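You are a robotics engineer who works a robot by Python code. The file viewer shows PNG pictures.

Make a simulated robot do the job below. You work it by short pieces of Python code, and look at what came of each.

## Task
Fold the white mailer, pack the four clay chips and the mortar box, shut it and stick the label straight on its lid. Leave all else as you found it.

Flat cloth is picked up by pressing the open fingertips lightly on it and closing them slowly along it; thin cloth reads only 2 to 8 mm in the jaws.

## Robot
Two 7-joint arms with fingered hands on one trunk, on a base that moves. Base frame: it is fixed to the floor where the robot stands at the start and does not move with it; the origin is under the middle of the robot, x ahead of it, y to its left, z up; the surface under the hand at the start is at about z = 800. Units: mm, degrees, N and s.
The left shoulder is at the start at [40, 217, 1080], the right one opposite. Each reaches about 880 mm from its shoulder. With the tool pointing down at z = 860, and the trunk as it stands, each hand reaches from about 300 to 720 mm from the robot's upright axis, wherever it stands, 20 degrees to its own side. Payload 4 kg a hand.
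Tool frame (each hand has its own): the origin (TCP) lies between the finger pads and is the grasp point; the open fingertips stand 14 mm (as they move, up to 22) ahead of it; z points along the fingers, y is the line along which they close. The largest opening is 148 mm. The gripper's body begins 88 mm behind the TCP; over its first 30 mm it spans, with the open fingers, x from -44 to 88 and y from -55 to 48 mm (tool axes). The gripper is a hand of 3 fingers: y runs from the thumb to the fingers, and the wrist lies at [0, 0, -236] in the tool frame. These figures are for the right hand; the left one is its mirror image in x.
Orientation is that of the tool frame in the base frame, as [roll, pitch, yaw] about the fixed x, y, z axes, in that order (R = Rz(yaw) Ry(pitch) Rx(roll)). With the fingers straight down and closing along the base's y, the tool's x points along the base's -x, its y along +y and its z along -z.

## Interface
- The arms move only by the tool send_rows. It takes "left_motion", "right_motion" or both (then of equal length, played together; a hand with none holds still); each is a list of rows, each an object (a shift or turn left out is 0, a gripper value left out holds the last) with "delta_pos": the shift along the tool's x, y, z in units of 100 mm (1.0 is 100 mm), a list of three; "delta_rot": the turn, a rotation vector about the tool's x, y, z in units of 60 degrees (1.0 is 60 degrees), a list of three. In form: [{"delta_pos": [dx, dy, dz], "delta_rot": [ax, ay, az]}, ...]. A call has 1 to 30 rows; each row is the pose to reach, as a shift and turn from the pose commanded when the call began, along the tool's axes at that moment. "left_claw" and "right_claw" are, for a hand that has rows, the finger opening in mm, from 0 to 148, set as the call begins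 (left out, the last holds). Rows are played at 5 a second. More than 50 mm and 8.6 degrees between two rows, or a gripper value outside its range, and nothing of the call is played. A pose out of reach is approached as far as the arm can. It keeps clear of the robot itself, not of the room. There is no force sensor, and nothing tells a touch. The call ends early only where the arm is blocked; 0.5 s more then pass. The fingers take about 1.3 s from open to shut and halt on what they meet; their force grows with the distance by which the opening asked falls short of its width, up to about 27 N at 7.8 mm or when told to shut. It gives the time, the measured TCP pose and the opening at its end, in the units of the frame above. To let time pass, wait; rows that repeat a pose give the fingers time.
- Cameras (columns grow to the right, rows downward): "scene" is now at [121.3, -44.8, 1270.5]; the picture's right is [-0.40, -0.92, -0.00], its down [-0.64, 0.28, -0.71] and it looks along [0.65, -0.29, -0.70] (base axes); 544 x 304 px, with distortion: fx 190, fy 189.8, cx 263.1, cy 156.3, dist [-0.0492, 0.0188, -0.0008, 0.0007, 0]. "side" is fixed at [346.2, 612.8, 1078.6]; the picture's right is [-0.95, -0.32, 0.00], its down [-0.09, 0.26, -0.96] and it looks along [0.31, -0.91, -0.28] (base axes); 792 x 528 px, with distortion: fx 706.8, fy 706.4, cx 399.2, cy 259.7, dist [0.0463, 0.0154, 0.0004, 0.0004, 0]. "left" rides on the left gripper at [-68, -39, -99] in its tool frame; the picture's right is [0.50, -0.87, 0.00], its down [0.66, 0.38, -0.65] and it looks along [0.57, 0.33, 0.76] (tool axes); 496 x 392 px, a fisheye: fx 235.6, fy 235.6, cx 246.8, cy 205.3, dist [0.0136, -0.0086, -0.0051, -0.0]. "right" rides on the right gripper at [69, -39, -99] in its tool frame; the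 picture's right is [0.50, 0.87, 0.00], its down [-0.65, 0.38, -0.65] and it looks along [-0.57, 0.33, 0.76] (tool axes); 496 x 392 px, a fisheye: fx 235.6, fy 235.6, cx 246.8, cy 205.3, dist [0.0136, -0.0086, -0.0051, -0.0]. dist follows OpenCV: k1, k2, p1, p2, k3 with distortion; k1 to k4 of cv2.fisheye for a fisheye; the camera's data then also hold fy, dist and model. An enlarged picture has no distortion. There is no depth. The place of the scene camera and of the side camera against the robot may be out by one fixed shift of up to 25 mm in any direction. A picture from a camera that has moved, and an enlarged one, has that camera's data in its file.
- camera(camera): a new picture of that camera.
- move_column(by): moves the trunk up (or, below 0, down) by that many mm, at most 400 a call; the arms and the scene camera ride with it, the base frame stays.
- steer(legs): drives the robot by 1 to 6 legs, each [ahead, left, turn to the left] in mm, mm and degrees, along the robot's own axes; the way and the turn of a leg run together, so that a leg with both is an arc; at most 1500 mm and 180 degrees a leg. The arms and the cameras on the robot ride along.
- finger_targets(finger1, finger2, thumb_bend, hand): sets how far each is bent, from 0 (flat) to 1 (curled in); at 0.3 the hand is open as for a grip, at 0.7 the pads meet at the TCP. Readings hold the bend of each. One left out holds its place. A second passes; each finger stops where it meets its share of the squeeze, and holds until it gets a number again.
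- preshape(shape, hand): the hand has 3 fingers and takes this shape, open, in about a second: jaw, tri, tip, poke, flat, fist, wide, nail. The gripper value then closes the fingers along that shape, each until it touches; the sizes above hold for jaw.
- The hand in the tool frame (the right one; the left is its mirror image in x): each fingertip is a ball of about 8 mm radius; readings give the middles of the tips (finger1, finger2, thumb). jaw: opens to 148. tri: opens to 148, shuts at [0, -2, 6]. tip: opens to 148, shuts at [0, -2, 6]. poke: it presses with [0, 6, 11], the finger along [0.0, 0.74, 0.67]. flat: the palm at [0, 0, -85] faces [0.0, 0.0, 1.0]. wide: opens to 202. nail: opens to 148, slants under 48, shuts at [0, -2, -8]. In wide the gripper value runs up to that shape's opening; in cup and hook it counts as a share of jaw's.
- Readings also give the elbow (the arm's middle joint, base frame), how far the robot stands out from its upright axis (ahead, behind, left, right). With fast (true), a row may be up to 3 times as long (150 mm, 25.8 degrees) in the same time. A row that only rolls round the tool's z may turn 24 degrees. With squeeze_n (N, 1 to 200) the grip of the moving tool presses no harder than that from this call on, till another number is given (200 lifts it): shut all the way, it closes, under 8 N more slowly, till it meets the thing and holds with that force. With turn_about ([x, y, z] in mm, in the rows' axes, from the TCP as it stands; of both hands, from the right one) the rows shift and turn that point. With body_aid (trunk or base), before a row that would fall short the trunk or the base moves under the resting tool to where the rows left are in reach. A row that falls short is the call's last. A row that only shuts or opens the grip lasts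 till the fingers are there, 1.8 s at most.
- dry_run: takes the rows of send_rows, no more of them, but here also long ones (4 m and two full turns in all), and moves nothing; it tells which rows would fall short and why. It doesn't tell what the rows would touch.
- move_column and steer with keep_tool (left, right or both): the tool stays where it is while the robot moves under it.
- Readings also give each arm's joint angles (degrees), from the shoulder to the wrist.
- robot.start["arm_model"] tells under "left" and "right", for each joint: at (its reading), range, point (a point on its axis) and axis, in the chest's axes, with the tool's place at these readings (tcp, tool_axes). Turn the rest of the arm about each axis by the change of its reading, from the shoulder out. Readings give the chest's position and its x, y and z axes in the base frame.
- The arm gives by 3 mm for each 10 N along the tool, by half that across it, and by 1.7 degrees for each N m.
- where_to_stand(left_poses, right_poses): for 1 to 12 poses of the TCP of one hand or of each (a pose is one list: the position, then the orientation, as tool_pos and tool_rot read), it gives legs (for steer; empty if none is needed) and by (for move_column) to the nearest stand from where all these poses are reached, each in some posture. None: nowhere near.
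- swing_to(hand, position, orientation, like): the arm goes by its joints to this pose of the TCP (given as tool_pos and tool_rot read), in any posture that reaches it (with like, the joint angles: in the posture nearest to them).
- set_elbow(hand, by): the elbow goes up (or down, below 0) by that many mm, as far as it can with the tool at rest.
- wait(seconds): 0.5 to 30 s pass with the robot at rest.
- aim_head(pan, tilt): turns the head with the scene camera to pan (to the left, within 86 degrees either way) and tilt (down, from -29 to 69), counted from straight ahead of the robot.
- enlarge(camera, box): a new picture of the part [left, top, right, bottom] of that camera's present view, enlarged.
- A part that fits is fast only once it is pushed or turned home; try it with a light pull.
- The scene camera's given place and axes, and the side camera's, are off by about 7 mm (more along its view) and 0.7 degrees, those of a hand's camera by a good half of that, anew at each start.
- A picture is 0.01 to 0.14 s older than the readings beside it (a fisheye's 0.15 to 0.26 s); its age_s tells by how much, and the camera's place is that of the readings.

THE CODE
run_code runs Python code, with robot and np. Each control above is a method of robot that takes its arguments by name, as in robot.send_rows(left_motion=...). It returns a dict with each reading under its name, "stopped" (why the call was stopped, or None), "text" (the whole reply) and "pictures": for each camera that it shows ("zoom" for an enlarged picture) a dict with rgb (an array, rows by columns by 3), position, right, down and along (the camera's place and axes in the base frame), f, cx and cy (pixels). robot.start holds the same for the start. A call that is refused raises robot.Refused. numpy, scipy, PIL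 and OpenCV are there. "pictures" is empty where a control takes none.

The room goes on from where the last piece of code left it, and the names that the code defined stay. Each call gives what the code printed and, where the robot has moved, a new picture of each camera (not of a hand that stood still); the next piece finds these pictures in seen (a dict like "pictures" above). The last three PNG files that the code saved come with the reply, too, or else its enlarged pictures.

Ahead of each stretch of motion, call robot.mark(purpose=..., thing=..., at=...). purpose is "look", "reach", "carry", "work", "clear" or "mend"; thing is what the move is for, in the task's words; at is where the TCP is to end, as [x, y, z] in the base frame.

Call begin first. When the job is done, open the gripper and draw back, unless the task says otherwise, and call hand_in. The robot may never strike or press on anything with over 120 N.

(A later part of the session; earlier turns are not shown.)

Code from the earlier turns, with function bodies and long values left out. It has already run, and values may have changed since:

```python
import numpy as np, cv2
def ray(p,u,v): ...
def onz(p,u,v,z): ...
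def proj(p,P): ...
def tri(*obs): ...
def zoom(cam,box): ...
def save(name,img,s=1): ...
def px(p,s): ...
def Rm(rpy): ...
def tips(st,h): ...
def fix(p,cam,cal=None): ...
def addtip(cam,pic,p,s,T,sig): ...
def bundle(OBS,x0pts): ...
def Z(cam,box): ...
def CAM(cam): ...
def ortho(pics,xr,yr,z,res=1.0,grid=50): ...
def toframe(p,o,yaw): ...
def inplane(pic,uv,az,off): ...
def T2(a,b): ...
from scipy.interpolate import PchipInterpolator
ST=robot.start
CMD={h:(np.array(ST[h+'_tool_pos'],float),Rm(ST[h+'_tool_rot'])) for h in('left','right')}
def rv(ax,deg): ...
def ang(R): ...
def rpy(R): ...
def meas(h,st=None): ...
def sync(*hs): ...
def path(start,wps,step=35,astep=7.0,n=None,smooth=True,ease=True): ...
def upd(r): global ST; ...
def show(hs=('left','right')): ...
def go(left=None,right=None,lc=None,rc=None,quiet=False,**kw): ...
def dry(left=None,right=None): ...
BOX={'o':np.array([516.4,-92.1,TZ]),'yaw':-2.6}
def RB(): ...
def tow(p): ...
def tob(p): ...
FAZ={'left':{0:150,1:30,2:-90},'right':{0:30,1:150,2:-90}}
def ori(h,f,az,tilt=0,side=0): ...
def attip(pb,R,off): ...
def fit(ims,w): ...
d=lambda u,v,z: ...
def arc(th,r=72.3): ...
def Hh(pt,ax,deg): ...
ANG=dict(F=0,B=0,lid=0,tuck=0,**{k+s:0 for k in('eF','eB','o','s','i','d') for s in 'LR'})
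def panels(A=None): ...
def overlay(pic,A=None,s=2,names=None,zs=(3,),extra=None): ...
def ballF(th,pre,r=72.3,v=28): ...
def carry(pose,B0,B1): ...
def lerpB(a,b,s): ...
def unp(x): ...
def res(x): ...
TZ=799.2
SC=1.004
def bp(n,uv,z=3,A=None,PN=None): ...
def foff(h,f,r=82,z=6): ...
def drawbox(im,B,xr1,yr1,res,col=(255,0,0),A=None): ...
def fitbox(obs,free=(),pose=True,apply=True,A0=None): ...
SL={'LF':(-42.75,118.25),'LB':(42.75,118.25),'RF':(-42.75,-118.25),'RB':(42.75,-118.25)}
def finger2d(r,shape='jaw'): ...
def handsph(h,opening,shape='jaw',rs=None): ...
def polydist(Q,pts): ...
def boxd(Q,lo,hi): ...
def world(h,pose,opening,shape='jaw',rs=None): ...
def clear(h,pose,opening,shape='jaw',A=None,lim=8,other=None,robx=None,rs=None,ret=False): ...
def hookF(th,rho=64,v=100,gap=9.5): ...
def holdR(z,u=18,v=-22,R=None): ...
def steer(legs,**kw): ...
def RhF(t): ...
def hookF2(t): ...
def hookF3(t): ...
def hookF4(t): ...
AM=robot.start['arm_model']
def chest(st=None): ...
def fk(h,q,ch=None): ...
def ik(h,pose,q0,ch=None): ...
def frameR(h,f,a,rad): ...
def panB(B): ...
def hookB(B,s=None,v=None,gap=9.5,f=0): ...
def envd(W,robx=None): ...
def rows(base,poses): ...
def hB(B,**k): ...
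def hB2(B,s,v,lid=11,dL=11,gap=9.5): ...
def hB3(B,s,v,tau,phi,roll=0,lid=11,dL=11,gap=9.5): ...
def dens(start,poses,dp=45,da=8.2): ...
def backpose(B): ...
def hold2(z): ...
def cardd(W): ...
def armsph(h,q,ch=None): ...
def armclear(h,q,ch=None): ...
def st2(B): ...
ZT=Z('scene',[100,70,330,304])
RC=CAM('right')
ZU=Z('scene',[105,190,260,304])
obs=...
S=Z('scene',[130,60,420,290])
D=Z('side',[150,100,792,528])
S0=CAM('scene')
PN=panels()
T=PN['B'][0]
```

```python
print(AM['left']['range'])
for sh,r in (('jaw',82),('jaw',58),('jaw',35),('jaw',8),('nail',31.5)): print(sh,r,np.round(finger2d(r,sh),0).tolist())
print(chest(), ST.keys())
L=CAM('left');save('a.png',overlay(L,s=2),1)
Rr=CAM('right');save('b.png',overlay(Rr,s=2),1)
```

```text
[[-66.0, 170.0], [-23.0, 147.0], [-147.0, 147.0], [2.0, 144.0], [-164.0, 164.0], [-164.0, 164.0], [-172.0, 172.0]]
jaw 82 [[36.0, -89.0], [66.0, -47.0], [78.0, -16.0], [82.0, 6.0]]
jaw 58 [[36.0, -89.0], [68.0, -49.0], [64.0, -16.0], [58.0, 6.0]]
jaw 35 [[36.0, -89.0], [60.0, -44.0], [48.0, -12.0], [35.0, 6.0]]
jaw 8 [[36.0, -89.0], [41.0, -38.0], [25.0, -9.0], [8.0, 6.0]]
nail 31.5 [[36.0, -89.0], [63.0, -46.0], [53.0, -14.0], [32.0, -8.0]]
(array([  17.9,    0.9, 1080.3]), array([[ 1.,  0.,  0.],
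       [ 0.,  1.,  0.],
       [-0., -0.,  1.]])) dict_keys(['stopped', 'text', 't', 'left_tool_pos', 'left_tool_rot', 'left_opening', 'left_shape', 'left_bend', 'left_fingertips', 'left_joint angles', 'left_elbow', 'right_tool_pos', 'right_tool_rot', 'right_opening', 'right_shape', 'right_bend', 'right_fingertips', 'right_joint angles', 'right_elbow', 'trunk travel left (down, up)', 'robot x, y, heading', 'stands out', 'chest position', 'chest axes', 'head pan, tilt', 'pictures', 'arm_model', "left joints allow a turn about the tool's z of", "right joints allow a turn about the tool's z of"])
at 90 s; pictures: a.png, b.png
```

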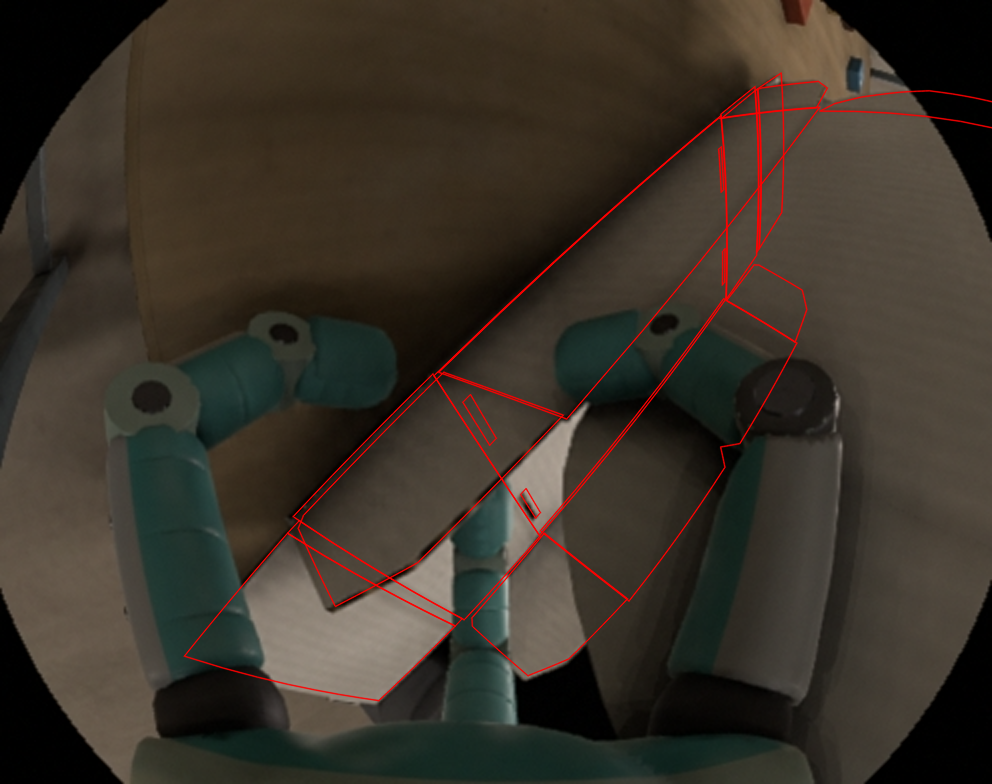

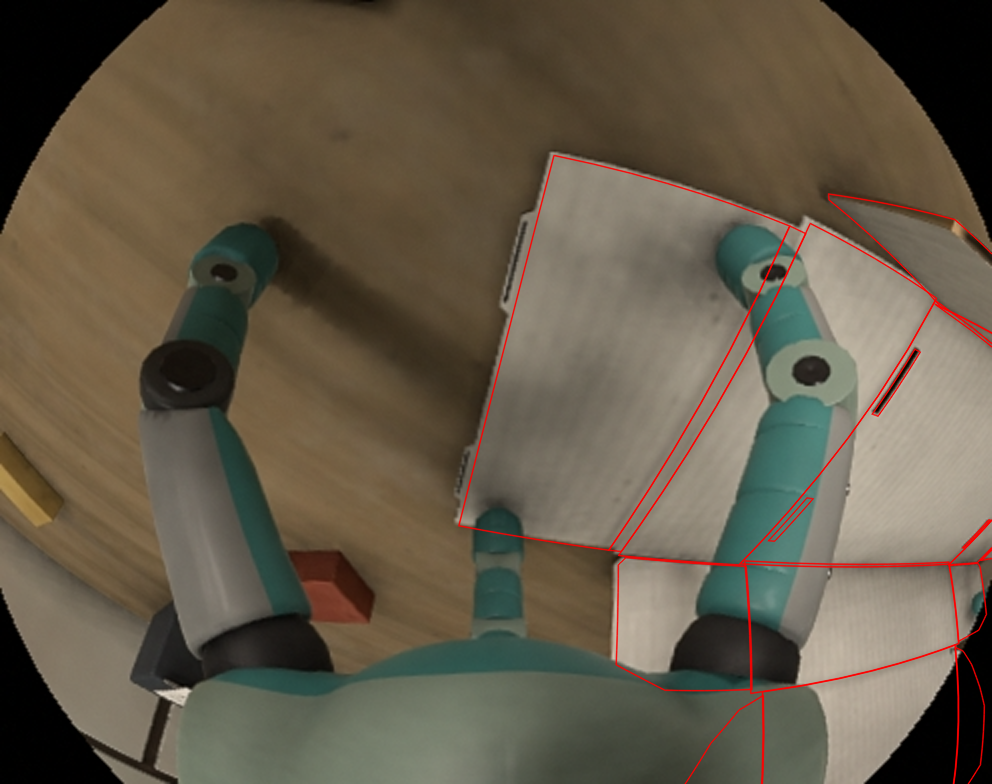

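```python
def lidfr(A,n='lid'):
    T=panels(A)[n][0];return T
def armbox(h,q,A,ch=None):
    W,r=armsph(h,q,ch);Bq=tob(W)/SC;best=(1e9,'')
    for n,(T,pts) in panels(A).items():
        if n.startswith('slot'): continue
        d=(polydist((Bq-T[:3,3])@T[:3,:3],pts)-r).min()
        if d<best[0]: best=(round(float(d)),n)
    return best
def thumbpose(A,s,v,a,rad):
    """left thumb knuckle behind the lid at (s,v); a, rad in lid frame (s,v,n)"""
    T=lidfr(A);Rl=T[:3,:3];R=frameR('left',2,Rl@np.array(a,float),Rl@np.array(rad,float))
    X=bp('lid',(81+s,v),-9,A=A);pose=attip(X,R,foff('left',2,53,-14))
    n=RB()@Rl[:,2];PN=panels(A)
    # shift along n till the thumb just touches lid or dust flap
    pose=(pose[0]-40*n,R)
    for it in range(25):
        W,r,nm=world('left',pose,47,'nail');m=np.array([k in('tip2','f2_0','f2_1','f2_2') for k in nm]);Bq=tob(W[m])/SC
        d=min((polydist((Bq-PN[k][0][:3,3])@PN[k][0][:3,:3],PN[k][1])-r[m]).min() for k in('lid','dL','B'))
        if d<0.05: break
        pose=(pose[0]+d*n,R)
    return pose
A0=dict(B=72.6,lid=2.7);T=lidfr(A0);p,R=meas('left')
a0=T[:3,:3].T@RB().T@(-R[:,2]);r0=T[:3,:3].T@RB().T@(R@np.array([0,-1.,0]));k0=(tob(p+R@foff('left',2,53,-14))/SC-T[:3,3])@T[:3,:3]
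print(a0.round(2),r0.round(2),k0.round(1),clear('left',(p,R),47,'nail',A0))
KEY=[(72,3,0,k0[0]-81,k0[1],a0,r0),
(68,6,4,142,146,a0+[0,0,-.03],r0),
(67,8,4,146,140,(.62,.74,-.22),(.6,-.35,.7)),
(68,9,1,142,105,(.47,.76,-.45),(.3,.2,.9)),
(72,8,0,128,25,(.4,.78,-.48),(.1,.4,.9)),
(88,7,0,113,-35,(.3,.8,-.52),(.1,.4,.9)),
(115,6,0,104,-45,(.05,.8,-.6),(.1,.4,.9)),
(140,4,0,92,-45,(-.15,.8,-.6),(.1,.4,.9))]
def keyp(t,KEY=KEY):
    M=np.array([[*k[:5],*k[5],*k[6]] for k in KEY],float);x=PchipInterpolator(np.arange(len(KEY)),M)(t)
    A=dict(B=x[0],lid=x[1],dL=x[2]);return A,thumbpose(A,x[3],x[4],x[5:8],x[8:11])
for dx,dy in((0,0),(-40,100)):
    ch=(chest()[0]+[dx,dy,0],chest()[1]);q=ST['left_joint angles'];print('robot shift',dx,dy)
    for t in np.arange(0,7.01,.5):
        A,ps=keyp(t);q,e=ik('left',ps,q,ch)
        print(t,'B%.0f'%A['B'],ps[0].round(),'e%.1f'%e,q.round(),armclear('left',q,ch)['other'],armbox('left',q,A,ch),clear('left',ps,47,'nail',A,lim=10) if dx==0 else '')
```

```text
[ 0.8  0.7 -0. ] [ 0.7 -0.8 -0. ] [177.   99.6  -8. ] B:tip2=1.6 B:f2_2=5.1 lid:f2_2=-1.4 lid:f2_1=-0.8 eBL:tip2=6 dL:palm=-6.1 dL:f2_0=-1.9
robot shift 0 0
0.0 B72 [460.  96. 847.] e0.0 [  66.   51.  -70.  117. -105.   68.  -18.] 60 (54, 'dL') B:tip2=3.1 B:f2_2=6.3 lid:f2_2=0.5 lid:f2_1=1 eBL:tip1=6.9 eBL:tip2=7.2 dL:palm=-8 dL:f2_0=0
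0.5 B70 [455. 129. 876.] e0.0 [ 68.  56. -68. 117. -98.  71. -24.] 86 (95, 'dL') lid:f2_2=9.6 dL:f2_2=0 dL:f2_1=0.4
1.0 B68 [453. 144. 890.] e0.0 [ 69.  58. -66. 116. -94.  74. -28.] 97 (115, 'dL') dL:f2_2=0 dL:f2_1=0.6
1.5 B67 [472. 144. 887.] e0.0 [ 66.  57. -64. 109. -88.  73. -58.] 79 (120, 'dL') dL:f2_2=0 dL:f2_1=0.3
2.0 B67 [500. 132. 887.] e0.0 [ 62.  51. -60.  98. -81.  76. -98.] 49 (127, 'dL') dL:f2_2=0 dL:f2_1=0.3
2.5 B67 [519. 107. 891.] e0.0 [  62.   44.  -58.   87.  -77.   82. -128.] 25 (127, 'dL') lid:f2_2=5.9 dL:f2_2=0 dL:f2_1=1
3.0 B68 [536.  74. 899.] e0.0 [  62.   37.  -57.   79.  -76.   87. -151.] 3 (122, 'dL') lid:f2_2=0 lid:f2_1=1.3 dL:f2_1=1.5 dL:f2_2=3.1
3.5 B69 [553.  33. 904.] e0.0 [  63.   31.  -57.   74.  -77.   85. -162.] -11 (106, 'dL') lid:f2_2=0 lid:f2_1=1.5
4.0 B72 [567. -11. 904.] e0.0 [  63.   25.  -57.   70.  -78.   83. -168.] -18 (90, 'dL') lid:f2_2=0 lid:f2_1=1.6
4.5 B78 [571. -50. 904.] e0.0 [  64.   21.  -57.   70.  -80.   78. -168.] -20 (83, 'dL') lid:f2_2=0 lid:f2_1=1.7
5.0 B88 [565. -80. 907.] e0.0 [  64.   19.  -58.   74.  -83.   72. -167.] -22 (85, 'dL') lid:f2_2=0 lid:f2_1=1.9
5.5 B101 [ 546. -100.  911.] e0.0 [  63.   18.  -58.   80.  -86.   69. -171.] -28 (83, 'iL') lid:f2_2=0 lid:f2_1=2.4
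6.0 B115 [ 522. -116.  911.] e6.8 [  62.   19.  -60.   89.  -90.   62. -172.] -31 (84, 'iL') lid:f2_2=0 lid:f2_1=2.7
6.5 B128 [ 503. -126.  905.] e11.8 [  65.   22.  -68.   95.  -90.   52. -172.] -15 (105, 'iL') lid:f2_2=0 lid:f2_1=2.7
7.0 B140 [ 487. -133.  894.] e15.8 [  71.   23.  -79.  100.  -90.   41. -172.] 12 (120, 'lid') lid:f2_2=0 lid:f2_1=2.7
robot shift -40 100
0.0 B72 [460.  96. 847.] e0.0 [  70.   34.  -73.  107. -112.   68.  -10.] 44 (54, 'dL') 
0.5 B70 [455. 129. 876.] e0.0 [  72.   39.  -71.  109. -107.   71.  -14.] 67 (95, 'dL') 
1.0 B68 [453. 144. 890.] e0.0 [  73.   41.  -69.  109. -103.   73.  -17.] 77 (115, 'dL') 
1.5 B67 [472. 144. 887.] e0.0 [ 70.  41. -67. 102. -96.  71. -47.] 66 (120, 'dL') 
2.0 B67 [500. 132. 887.] e0.0 [ 66.  36. -63.  91. -88.  72. -89.] 38 (127, 'dL') 
2.5 B67 [519. 107. 891.] e0.0 [  65.   29.  -60.   78.  -82.   79. -122.] 18 (127, 'dL') 
3.0 B68 [536.  74. 899.] e0.0 [  66.   22.  -59.   66.  -80.   84. -149.] 3 (122, 'dL') 
3.5 B69 [553.  33. 904.] e0.0 [  67.   15.  -59.   58.  -80.   84. -163.] 0 (106, 'dL') 
4.0 B72 [567. -11. 904.] e0.6 [  67.    6.  -52.   49.  -87.   86. -172.] -4 (84, 'dL') 
4.5 B78 [571. -50. 904.] e4.0 [  67.    2.  -52.   48.  -90.   81. -172.] -4 (70, 'dL') 
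5.0 B88 [565. -80. 907.] e4.9 [  68.    1.  -55.   52.  -90.   74. -172.] -2 (72, 'dL') 
5.5 B101 [ 546. -100.  911.] e9.0 [  67.    2.  -59.   61.  -90.   66. -172.] -7 (87, 'dL') 
6.0 B115 [ 522. -116.  911.] e15.1 [  68.    4.  -65.   70.  -90.   57. -172.] -5 (103, 'dL') 
6.5 B128 [ 503. -126.  905.] e18.7 [  70.    6.  -72.   77.  -90.   48. -172.] 4 (114, 'dL') 
7.0 B140 [ 487. -133.  894.] e22.1 [  74.    7.  -81.   82.  -90.   39. -172.] 22 (116, 'lid')
at 90 s; pictures: none, as the robot has not moved
```

```python
KEY=[(72,3,0,k0[0]-81,k0[1],a0,r0),
(68,6,4,142,146,a0+[0,0,-.03],r0),
(67,8,4,146,140,(.7,.68,-.25),(.65,-.45,.6)),
(68,9,1,142,103,(.65,.6,-.47),(.6,-.1,.75)),
(72,8,0,128,25,(.62,.57,-.53),(.6,-.05,.8)),
(88,7,0,113,-35,(.5,.58,-.64),(.65,-.05,.75)),
(115,6,0,104,-45,(.25,.62,-.74),(.75,-.05,.6)),
(140,4,0,92,-45,(0.0,.62,-.78),(.8,0,.5))]
for dx,dy,dz in((0,0,0),(-40,60,0),(-70,0,0)):
    ch=(chest()[0]+[dx,dy,dz],chest()[1]);q=ST['left_joint angles'];print('robot shift',dx,dy,dz)
    for t in np.arange(0,7.01,.5):
        A,ps=keyp(t,KEY);q,e=ik('left',ps,q,ch)
        print(t,'B%.0f'%A['B'],ps[0].round(),'e%.1f'%e,q.round(),armclear('left',q,ch)['other'],armbox('left',q,A,ch),fk('left',q,ch)[2][3].round(),clear('left',ps,47,'nail',A,lim=14) if dx==0 else '')
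```

```text
robot shift 0 0 0
0.0 B72 [460.  96. 847.] e0.0 [  66.   51.  -70.  117. -105.   68.  -18.] 60 (54, 'dL') [287. 487. 989.] B:tip2=3.1 B:f2_2=6.3 lid:f2_2=0.5 lid:f2_1=1 eBL:tip1=6.9 eBL:tip2=7.2 dL:palm=-8 dL:f2_0=0
0.5 B70 [455. 129. 876.] e0.0 [ 68.  56. -68. 117. -98.  71. -24.] 86 (95, 'dL') [ 268.  508. 1007.] lid:f2_2=9.6 lid:f2_1=12.6 dL:f2_2=0 dL:f2_1=0.4
1.0 B68 [453. 144. 890.] e0.0 [ 69.  58. -66. 116. -94.  74. -28.] 97 (115, 'dL') [ 260.  515. 1015.] dL:f2_2=0 dL:f2_1=0.6
1.5 B67 [469. 145. 888.] e0.0 [ 68.  56. -65. 108. -88.  76. -55.] 83 (119, 'dL') [ 269.  507. 1007.] dL:f2_2=0 dL:f2_1=0.5
2.0 B67 [491. 137. 886.] e0.0 [ 67.  51. -64.  97. -83.  82. -90.] 62 (124, 'dL') [291. 485. 993.] dL:f2_2=0 dL:f2_1=0.7
2.5 B67 [505. 117. 886.] e0.0 [  68.   44.  -65.   87.  -81.   90. -111.] 44 (123, 'dL') [319. 454. 987.] lid:f2_2=5.3 lid:f2_1=9.6 dL:f2_2=0 dL:f2_1=1.3
3.0 B68 [519.  88. 884.] e0.0 [  70.   37.  -67.   77.  -81.   96. -126.] 31 (119, 'dL') [348. 416. 987.] lid:f2_2=0 lid:f2_1=1.8 dL:f2_1=3.2 dL:f2_2=4.4
3.5 B69 [532.  51. 880.] e0.0 [  71.   30.  -69.   71.  -81.   97. -130.] 26 (105, 'dL') [369. 380. 986.] lid:f2_2=0 lid:f2_1=2
4.0 B72 [544.  10. 875.] e0.0 [  72.   24.  -70.   65.  -82.   96. -133.] 25 (90, 'dL') [386. 341. 985.] lid:f2_2=0 lid:f2_1=2.3
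4.5 B78 [549. -30. 872.] e0.0 [  73.   19.  -70.   63.  -83.   93. -132.] 24 (85, 'dL') [396. 311. 984.] lid:f2_2=0 lid:f2_1=2.8
5.0 B88 [545. -60. 870.] e0.0 [  72.   17.  -70.   65.  -85.   89. -130.] 22 (90, 'dL') [398. 297. 982.] lid:f2_2=0 lid:f2_1=3.4
5.5 B101 [531. -77. 868.] e0.0 [  71.   18.  -69.   74.  -89.   82. -125.] 13 (110, 'dL') [394. 303. 973.] lid:f2_2=0 lid:f2_1=4.1
6.0 B115 [515. -91. 862.] e0.0 [  69.   19.  -69.   81.  -93.   76. -121.] 4 (109, 'iL') [390. 309. 964.] B:tip2=10.1 B:f2_2=13.1 lid:f2_2=0 lid:f2_1=4.8
6.5 B128 [503. -99. 851.] e0.0 [  68.   19.  -70.   85.  -96.   73. -122.] -2 (105, 'iL') [387. 309. 958.] table:f1_2=10 table:f1_1=12.9 base:f1_2=8.1 base:f1_1=12.6 B:tip2=5 B:f1_2=5.2 lid:f2_2=0 lid:tip2=3.3
7.0 B140 [ 497. -107.  839.] e0.0 [  68.   18.  -71.   87.  -98.   71. -126.] -6 (99, 'iL') [387. 306. 954.] table:f1_2=-1.2 table:f1_1=1.9 base:f1_2=-3.6 base:f1_1=1.5 B:f1_2=-3.8 B:tip1=-0.1 lid:f2_2=0 lid:tip2=1.3
robot shift -40 60 0
0.0 B72 [460.  96. 847.] e0.0 [  69.   40.  -72.  108. -108.   68.  -15.] 55 (54, 'dL') [296. 492. 984.] 
0.5 B70 [455. 129. 876.] e0.0 [  71.   45.  -70.  110. -102.   72.  -20.] 79 (95, 'dL') [ 282.  517. 1001.] 
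1.0 B68 [453. 144. 890.] e0.0 [ 72.  47. -69. 109. -99.  74. -23.] 89 (115, 'dL') [ 276.  526. 1008.] 
1.5 B67 [469. 145. 888.] e0.0 [ 71.  45. -67. 101. -92.  76. -51.] 77 (119, 'dL') [ 281.  517. 1000.] 
2.0 B67 [491. 137. 886.] e0.0 [ 70.  40. -66.  89. -86.  81. -87.] 58 (124, 'dL') [297. 493. 989.] 
2.5 B67 [505. 117. 886.] e0.0 [  71.   33.  -67.   76.  -83.   90. -111.] 44 (123, 'dL') [321. 457. 988.] 
3.0 B68 [519.  88. 884.] e0.0 [  73.   25.  -69.   64.  -82.   97. -129.] 37 (119, 'dL') [345. 411. 993.] 
3.5 B69 [532.  51. 880.] e0.0 [  75.   18.  -71.   54.  -83.   99. -135.] 38 (100, 'dL') [360. 365. 998.] 
4.0 B72 [544.  10. 875.] e0.0 [  77.   10.  -72.   43.  -83.  101. -142.] 45 (76, 'dL') [ 371.  313. 1005.] 
4.5 B78 [549. -30. 872.] e0.0 [  77.    3.  -72.   36.  -84.  100. -145.] 50 (59, 'dL') [ 373.  272. 1010.] 
5.0 B88 [545. -60. 870.] e0.0 [  77.    2.  -72.   39.  -85.   94. -142.] 48 (61, 'dL') [ 373.  260. 1008.] 
5.5 B101 [531. -77. 868.] e0.0 [  75.    4.  -70.   52.  -88.   85. -134.] 34 (91, 'dL') [370. 279. 994.] 
6.0 B115 [515. -91. 862.] e0.0 [  73.    6.  -70.   62.  -91.   78. -129.] 21 (116, 'dL') [366. 290. 981.] 
6.5 B128 [503. -99. 851.] e0.0 [  71.    7.  -71.   66.  -94.   75. -130.] 14 (110, 'iL') [364. 293. 974.] 
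7.0 B140 [ 497. -107.  839.] e0.0 [  71.    6.  -72.   68.  -96.   72. -134.] 8 (104, 'iL') [363. 291. 968.] 
robot shift -70 0 0
0.0 B72 [460.  96. 847.] e0.0 [  69.   45.  -70.  101. -100.   71.  -30.] 68 (54, 'dL') [248. 457. 991.] 
0.5 B70 [455. 129. 876.] e0.0 [ 72.  49. -69. 101. -96.  76. -35.] 94 (95, 'dL') [ 234.  477. 1008.] 
1.0 B68 [453. 144. 890.] e0.0 [ 73.  51. -68.  99. -93.  79. -39.] 104 (115, 'dL') [ 230.  484. 1016.] 
1.5 B67 [469. 145. 888.] e0.0 [ 72.  48. -67.  91. -88.  83. -66.] 90 (119, 'dL') [ 241.  471. 1009.] 
2.0 B67 [491. 137. 886.] e0.0 [  72.   42.  -67.   77.  -84.   90. -102.] 70 (124, 'dL') [ 264.  442. 1001.] 
2.5 B67 [505. 117. 886.] e0.0 [  74.   34.  -69.   63.  -83.  100. -126.] 65 (123, 'dL') [ 292.  402. 1004.] 
3.0 B68 [519.  88. 884.] e0.0 [  77.   25.  -73.   49.  -84.  109. -145.] 61 (109, 'dL') [ 319.  350. 1013.] 
3.5 B69 [532.  51. 880.] e0.0 [  79.   17.  -75.   37.  -85.  113. -154.] 61 (80, 'dL') [ 336.  298. 1019.] 
4.0 B72 [544.  10. 875.] e0.2 [  81.    5.  -78.   16.  -87.  120. -167.] 69 (32, 'dL') [ 347.  219. 1031.] 
4.5 B78 [549. -30. 872.] e3.2 [  82.   -1.  -78.   11.  -86.  117. -168.] 89 (2, 'dL') [ 346.  183. 1034.] 
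5.0 B88 [545. -60. 870.] e0.1 [  81.   -0.  -75.   20.  -86.  108. -162.] 95 (6, 'dL') [ 345.  187. 1029.] 
5.5 B101 [531. -77. 868.] e0.0 [  77.    7.  -71.   43.  -87.   94. -146.] 53 (53, 'dL') [ 342.  236. 1005.] 
6.0 B115 [515. -91. 862.] e0.0 [  74.   10.  -69.   56.  -89.   85. -140.] 33 (88, 'dL') [337. 257. 989.] 
6.5 B128 [503. -99. 851.] e0.0 [  72.   11.  -69.   62.  -92.   81. -140.] 23 (105, 'eBL') [333. 263. 979.] 
7.0 B140 [ 497. -107.  839.] e0.0 [  71.   11.  -70.   65.  -94.   78. -144.] 17 (102, 'iL') [331. 263. 972.]
at 90 s; pictures: none, as the robot has not moved
```

```python
KEY=[(72,3,0,k0[0]-81,k0[1],a0,r0),
(68,6,4,142,146,a0+[0,0,-.03],r0),
(67,8,4,146,140,(.72,.66,-.25),(.65,-.45,.6)),
(68,9,1,142,103,(.7,.55,-.46),(.55,-.1,.8)),
(72,8,0,130,30,(.68,.52,-.52),(.55,0,.8)),
(88,7,0,116,-25,(.62,.52,-.58),(.55,.05,.8)),
(115,6,0,106,-35,(.55,.55,-.62),(.55,.1,.8)),
(140,4,0,94,-35,(.45,.6,-.66),(.55,.15,.8))]
ch=chest();q=ST['left_joint angles']
for t in np.arange(0,7.01,.5):
    A,ps=keyp(t,KEY);q,e=ik('left',ps,q,ch)
    tk=tow(bp('tuck',np.array([(377,90),(377,0),(377,-90),(358,108)]),A=A))
    print(t,'B%.0f'%A['B'],ps[0].round(),'e%.1f'%e,q.round(),armclear('left',q,ch)['other'],armbox('left',q,A,ch),'belly%.0f'%envd(tk)['belly'].min(),clear('left',ps,47,'nail',A,lim=14),'| R',clear('right',meas('right'),140,'jaw',A,lim=25).replace('table','T')[:0],[c for c in clear('right',meas('right'),140,'jaw',A,lim=25,ret=True) if c[0] in('dR','lid','tuck','eBR')])
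TS=[.35,.7,1,1.25,1.5,1.75,2,2.25,2.5,2.75,3,3.33,3.66,4]
P1=dens(CMD['left'],[keyp(t,KEY)[1] for t in TS]);print(len(P1))
P2=dens(P1[-1],[keyp(t,KEY)[1] for t in np.linspace(4,7,13)[1:]]);print(len(P2))
dry(left=P1+P2);
```

```text
0.0 B72 [460.  96. 847.] e0.0 [  66.   51.  -70.  117. -105.   68.  -18.] 60 (54, 'dL') belly305 B:tip2=3.1 B:f2_2=6.3 lid:f2_2=0.5 lid:f2_1=1 eBL:tip1=6.9 eBL:tip2=7.2 dL:palm=-8 dL:f2_0=0 | R  []
0.5 B70 [455. 129. 876.] e0.0 [ 68.  56. -68. 117. -98.  71. -24.] 86 (95, 'dL') belly309 lid:f2_2=9.6 lid:f2_1=12.6 dL:f2_2=0 dL:f2_1=0.4 | R  []
1.0 B68 [453. 144. 890.] e0.0 [ 69.  58. -66. 116. -94.  74. -28.] 97 (115, 'dL') belly310 dL:f2_2=0 dL:f2_1=0.6 | R  []
1.5 B67 [469. 146. 889.] e0.0 [ 69.  56. -66. 108. -89.  77. -55.] 85 (119, 'dL') belly310 dL:f2_2=0 dL:f2_1=0.5 | R  []
2.0 B67 [491. 138. 887.] e0.0 [ 68.  50. -65.  97. -84.  84. -90.] 66 (124, 'dL') belly308 dL:f2_2=0 dL:f2_1=0.7 | R  []
2.5 B67 [507. 118. 886.] e0.0 [  71.   43.  -67.   86.  -83.   92. -113.] 49 (122, 'dL') belly306 lid:f2_2=5.2 lid:f2_1=9.2 dL:f2_2=0 dL:f2_1=1.2 | R  []
3.0 B68 [521.  90. 886.] e0.0 [  73.   36.  -70.   76.  -83.   99. -130.] 42 (118, 'dL') belly303 lid:f2_2=0 lid:f2_1=1.6 dL:f2_1=3.2 dL:f2_2=4.4 | R  []
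3.5 B69 [533.  54. 882.] e0.0 [  75.   29.  -72.   69.  -84.  100. -134.] 41 (103, 'dL') belly299 lid:f2_2=0 lid:f2_1=1.9 | R  []
4.0 B72 [546.  15. 878.] e0.0 [  75.   23.  -72.   64.  -84.  100. -137.] 42 (88, 'dL') belly293 lid:f2_2=0 lid:f2_1=2.1 | R  []
4.5 B78 [551. -22. 878.] e0.0 [  76.   19.  -72.   63.  -87.   96. -136.] 44 (85, 'dL') belly273 lid:f2_2=0 lid:f2_1=2.4 | R  []
5.0 B88 [548. -50. 879.] e0.0 [  77.   17.  -73.   69.  -91.   90. -132.] 48 (94, 'dL') belly240 lid:f2_2=0 lid:f2_1=2.7 | R  []
5.5 B101 [535. -66. 881.] e0.0 [  78.   19.  -73.   81.  -99.   83. -124.] 53 (116, 'dL') belly192 lid:f2_2=0 lid:f2_1=2.9 | R  []
6.0 B115 [520. -78. 881.] e0.0 [  79.   19.  -75.   93. -110.   78. -115.] 59 (131, 'lid') belly134 lid:f2_2=0 lid:f2_1=3.1 | R  []
6.5 B128 [508. -87. 875.] e0.0 [  79.   20.  -78.  102. -121.   75. -109.] 62 (134, 'lid') belly80 lid:f2_2=0 lid:f2_1=3.3 | R  []
7.0 B140 [499. -94. 867.] e0.0 [  80.   19.  -82.  108. -132.   74. -106.] 62 (137, 'lid') belly27 B:f2_2=11 B:tip2=13.1 lid:f2_2=0 lid:f2_1=3.5 | R  []
18
12
every row is in reach
left fingertips at the last pose, as now bent (base frame): [[511.0, -111.0, 890.0], [510.0, -66.0, 859.0], [465.0, -96.0, 866.0]]
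at 90 s; pictures: scene, side
```

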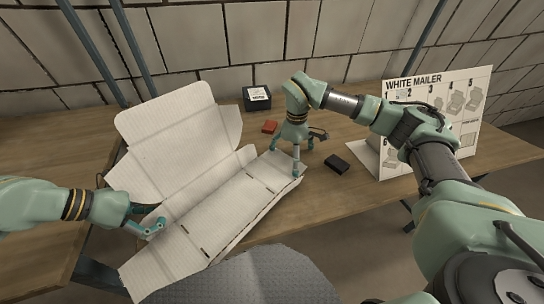

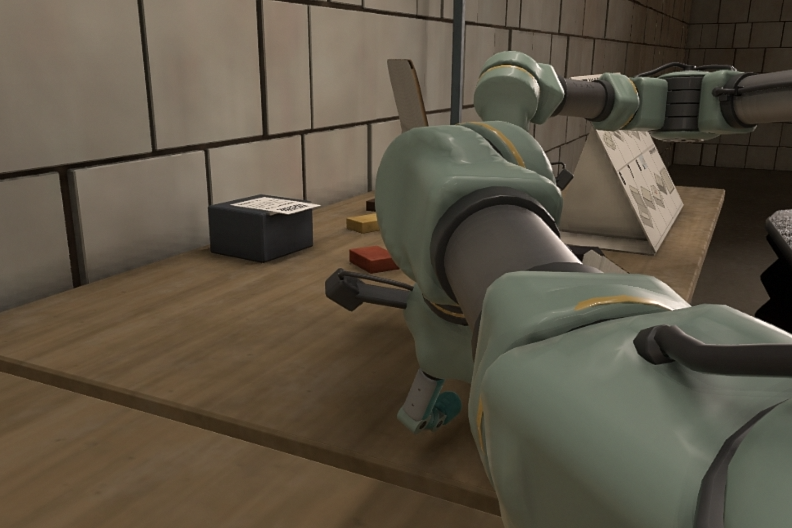

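```python
robot.mark(purpose='mend',thing='back wall of the white mailer',at=P1[-1][0].round().tolist())
Rh=(CMD['right'][0]+[0,0,-4.5],CMD['right'][1])
go(left=P1,right=[Rh])
A=keyp(4,KEY)[0]
S=Z('scene',[130,60,420,290]);save('a.png',overlay(S,A,s=2.5),1)
```

```text
t 94.6
left pos [542.9  13.4 877.2] err [-2.6 -1.4 -1.2] aerr 0.3 open 42.8 q [75.4, 24.1, -72.5, 66.2, -83.8, 98.6, -135.4] 
   tips(box) [[174.6, 2.1, 81.0], [155.3, 48.2, 60.9], [131.1, 24.4, 103.8]]
right pos [ 518.8 -325.8  816.8] err [-1.3 -1.4 12.1] aerr 1.3 open 140.4 q [75.3, 52.2, -72.7, 98.1, -141.2, 120.8, 86.1] 
   tips(box) [[-67.5, -219.2, 9.1], [62.0, -261.3, 10.1], [-38.8, -350.7, 14.0]]
at 95 s; pictures: scene, left, side, a.png
```

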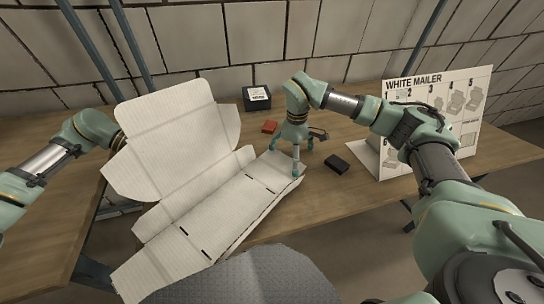

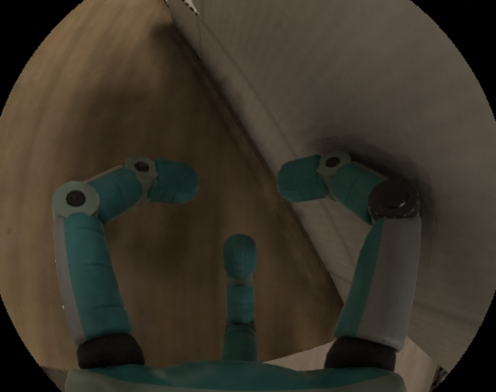

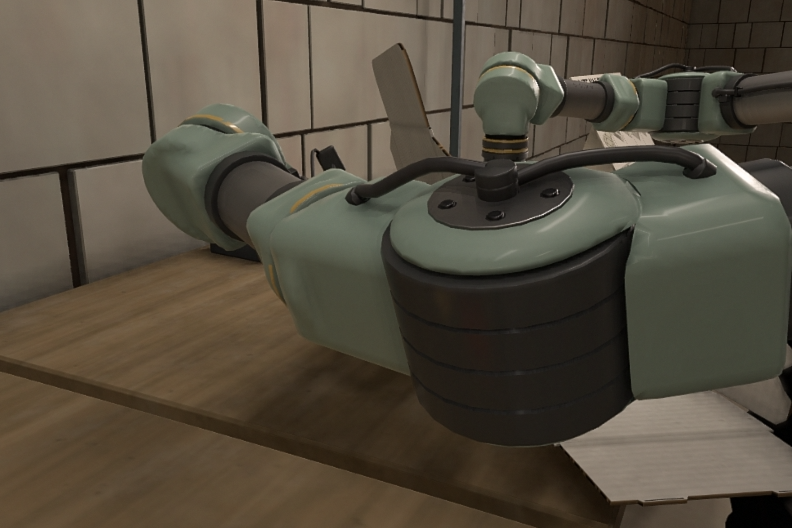

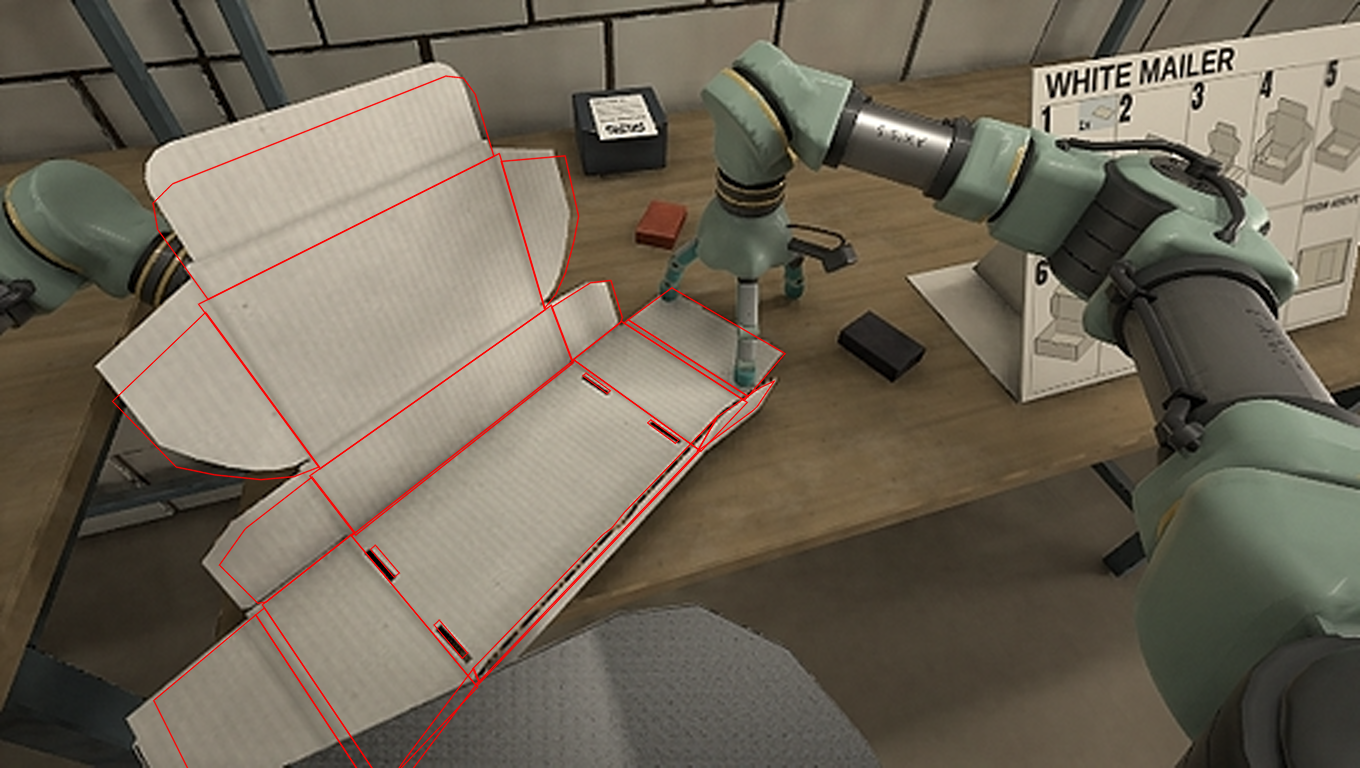

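```python
D=Z('side',[500,330,792,528]);save('b.png',overlay(D,A,s=1.5),1);print(D['rgb'].shape)
S2=Z('scene',[90,170,270,304]);save('c.png',S2['rgb'],2.5);print(S2['rgb'].shape)
save('a.png',S['rgb'],2.5)
```

```text
(524, 792, 3)
(307, 544, 3)
at 95 s; pictures: b.png, c.png, a.png
```

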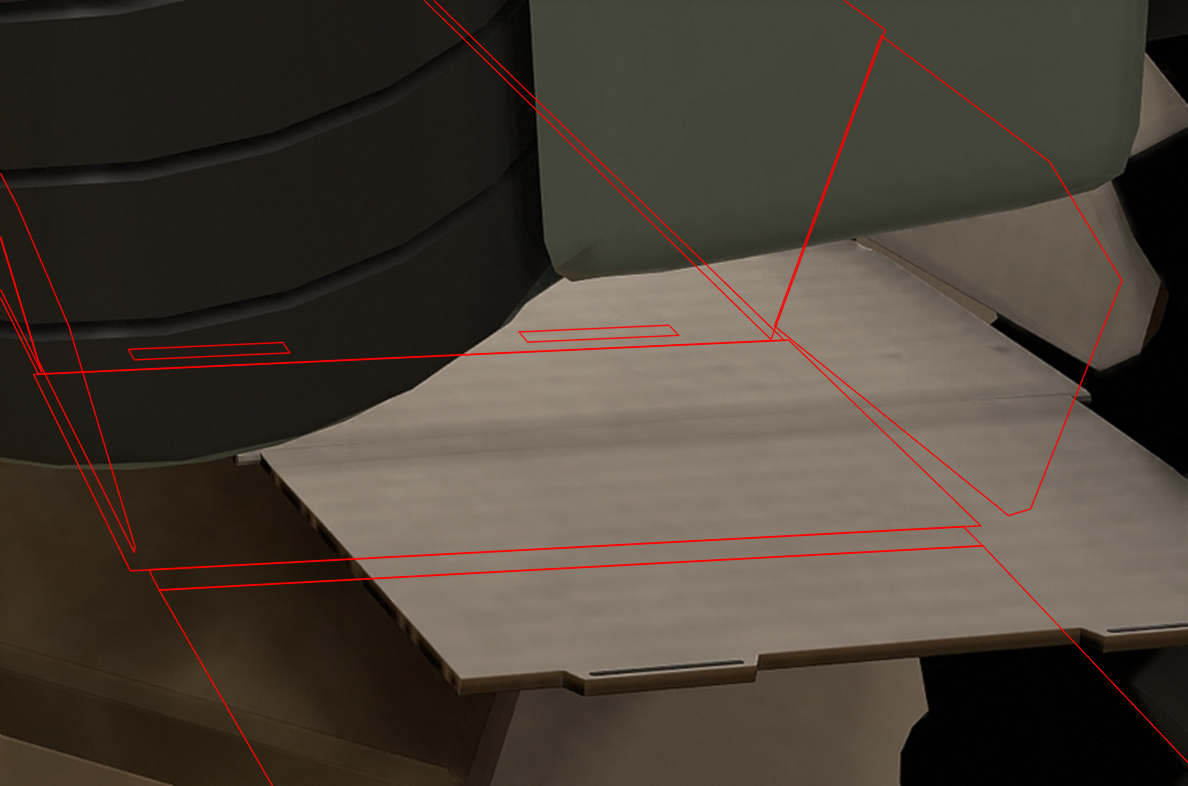

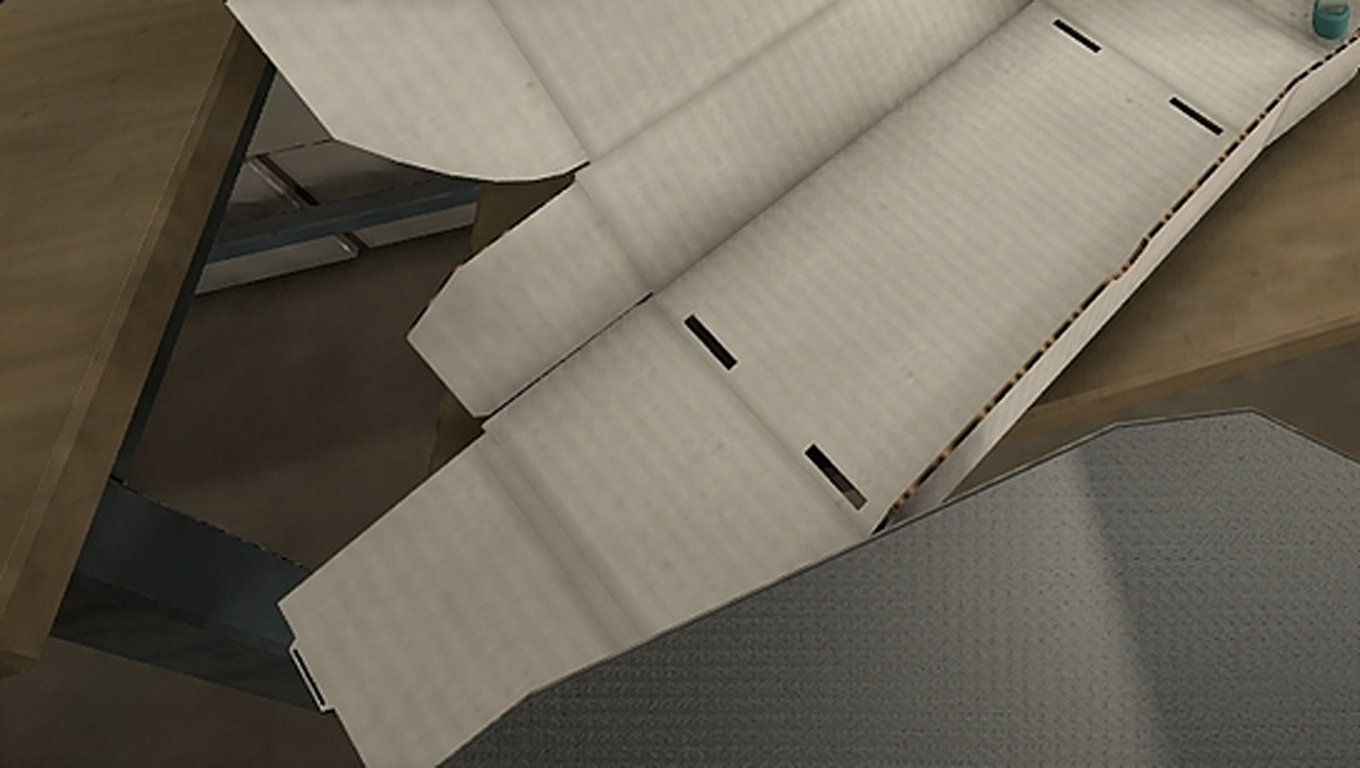

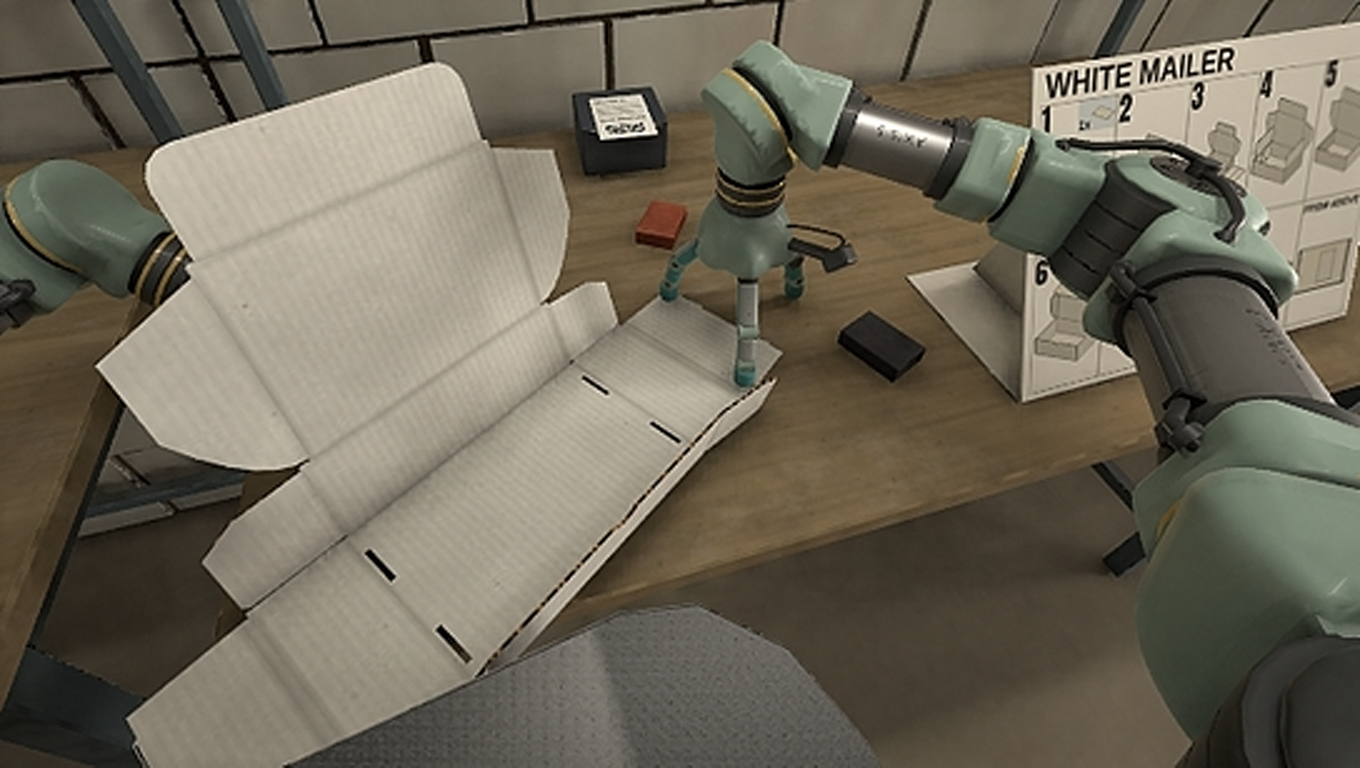

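```python
_panels0=panels
ANG.update(tilt=0.,tv=-124.6)
def panels(A=None):
    A={**ANG,**(A or {})};out=_panels0(A)
    if abs(A['tilt'])>1e-9:
        G=Hh([0,A['tv'],0],[1,0,0],A['tilt']);out={n:(G@T,p) for n,(T,p) in out.items()}
    return out
obs=[(S,2.5,(595,385),'base',SL['RB'],3),(S,2.5,(666,432),'base',SL['RF'],3),(S,2.5,(381,565),'base',SL['LB'],3),(S,2.5,(454,643),'base',SL['LF'],3),
(S,2.5,(127,718),'iL',(75.5,274.3),3),(S,2.5,(188,265),'lid',(309.5,114),3),(S,2.5,(488,141),'lid',(309.5,-114),3),(S,2.5,(97,367),'dL',(281,177),3),(S,2.5,(555,151),'dR',(281,-177),3),
(S,2.5,(203,562),'eBL',(135,198),3),(S,2.5,(606,282),'eBR',(135,-198),3),(S,2.5,(773,379),'eFR',(-136,-198),3),
(D,1.5,(458,679),'iL',(75.5,274.3),3),(D,1.5,(236,457),'oL',(82,197),3),(D,1.5,(1089,394),'oL',(-82,197),3),(D,1.5,(1160,283),'eFL',(-136,198),3)]
Af=fitbox(obs,free=['B','lid','F','tilt','eFL','oL'],A0=dict(tilt=4.),apply=False)
```

```text
fit [407.9 -68.2] yaw 27.07 {'B': np.float64(68.1), 'lid': np.float64(3.3), 'F': np.float64(80.0), 'tilt': np.float64(4.7), 'eFL': np.float64(-2.5), 'oL': np.float64(-0.2)} res mm [ 2.1  2.6  0.3  0.2  0.6  5.3  5.   2.9  4.6  2.3  3.6  0.3  0.3  0.3  2.6 33.4]
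at 95 s; pictures: none, as the robot has not moved
```

```python
Af=fitbox(obs[:-1],free=['B','lid','F','tilt','tv','oL','dL','tuck'][:6],A0=dict(tilt=4.,tv=-170.),apply=False)
old=dict(BOX)
Af=fitbox(obs[:-1],free=['B','lid','F','tilt','tv','oL'],A0=dict(tilt=4.,tv=-170.),apply=True)
save('a.png',overlay(S,s=2.5),1);save('b.png',overlay(D,s=1.5),1)
L=CAM('left');save('c.png',overlay(L,s=2),1)
```

```text
fit [406.3 -68.6] yaw 26.73 {'B': np.float64(66.8), 'lid': np.float64(5.7), 'F': np.float64(81.4), 'tilt': np.float64(4.1), 'tv': np.float64(-194.0), 'oL': np.float64(-0.8)} res mm [0.9 0.5 1.  0.5 0.2 3.5 1.7 0.8 1.3 0.7 0.4 2.8 0.7 1.5 1.3]
fit [406.3 -68.6] yaw 26.73 {'B': np.float64(66.8), 'lid': np.float64(5.7), 'F': np.float64(81.4), 'tilt': np.float64(4.1), 'tv': np.float64(-194.0), 'oL': np.float64(-0.8)} res mm [0.9 0.5 1.  0.5 0.2 3.5 1.7 0.8 1.3 0.7 0.4 2.8 0.7 1.5 1.3]
at 95 s; pictures: a.png, b.png, c.png
```

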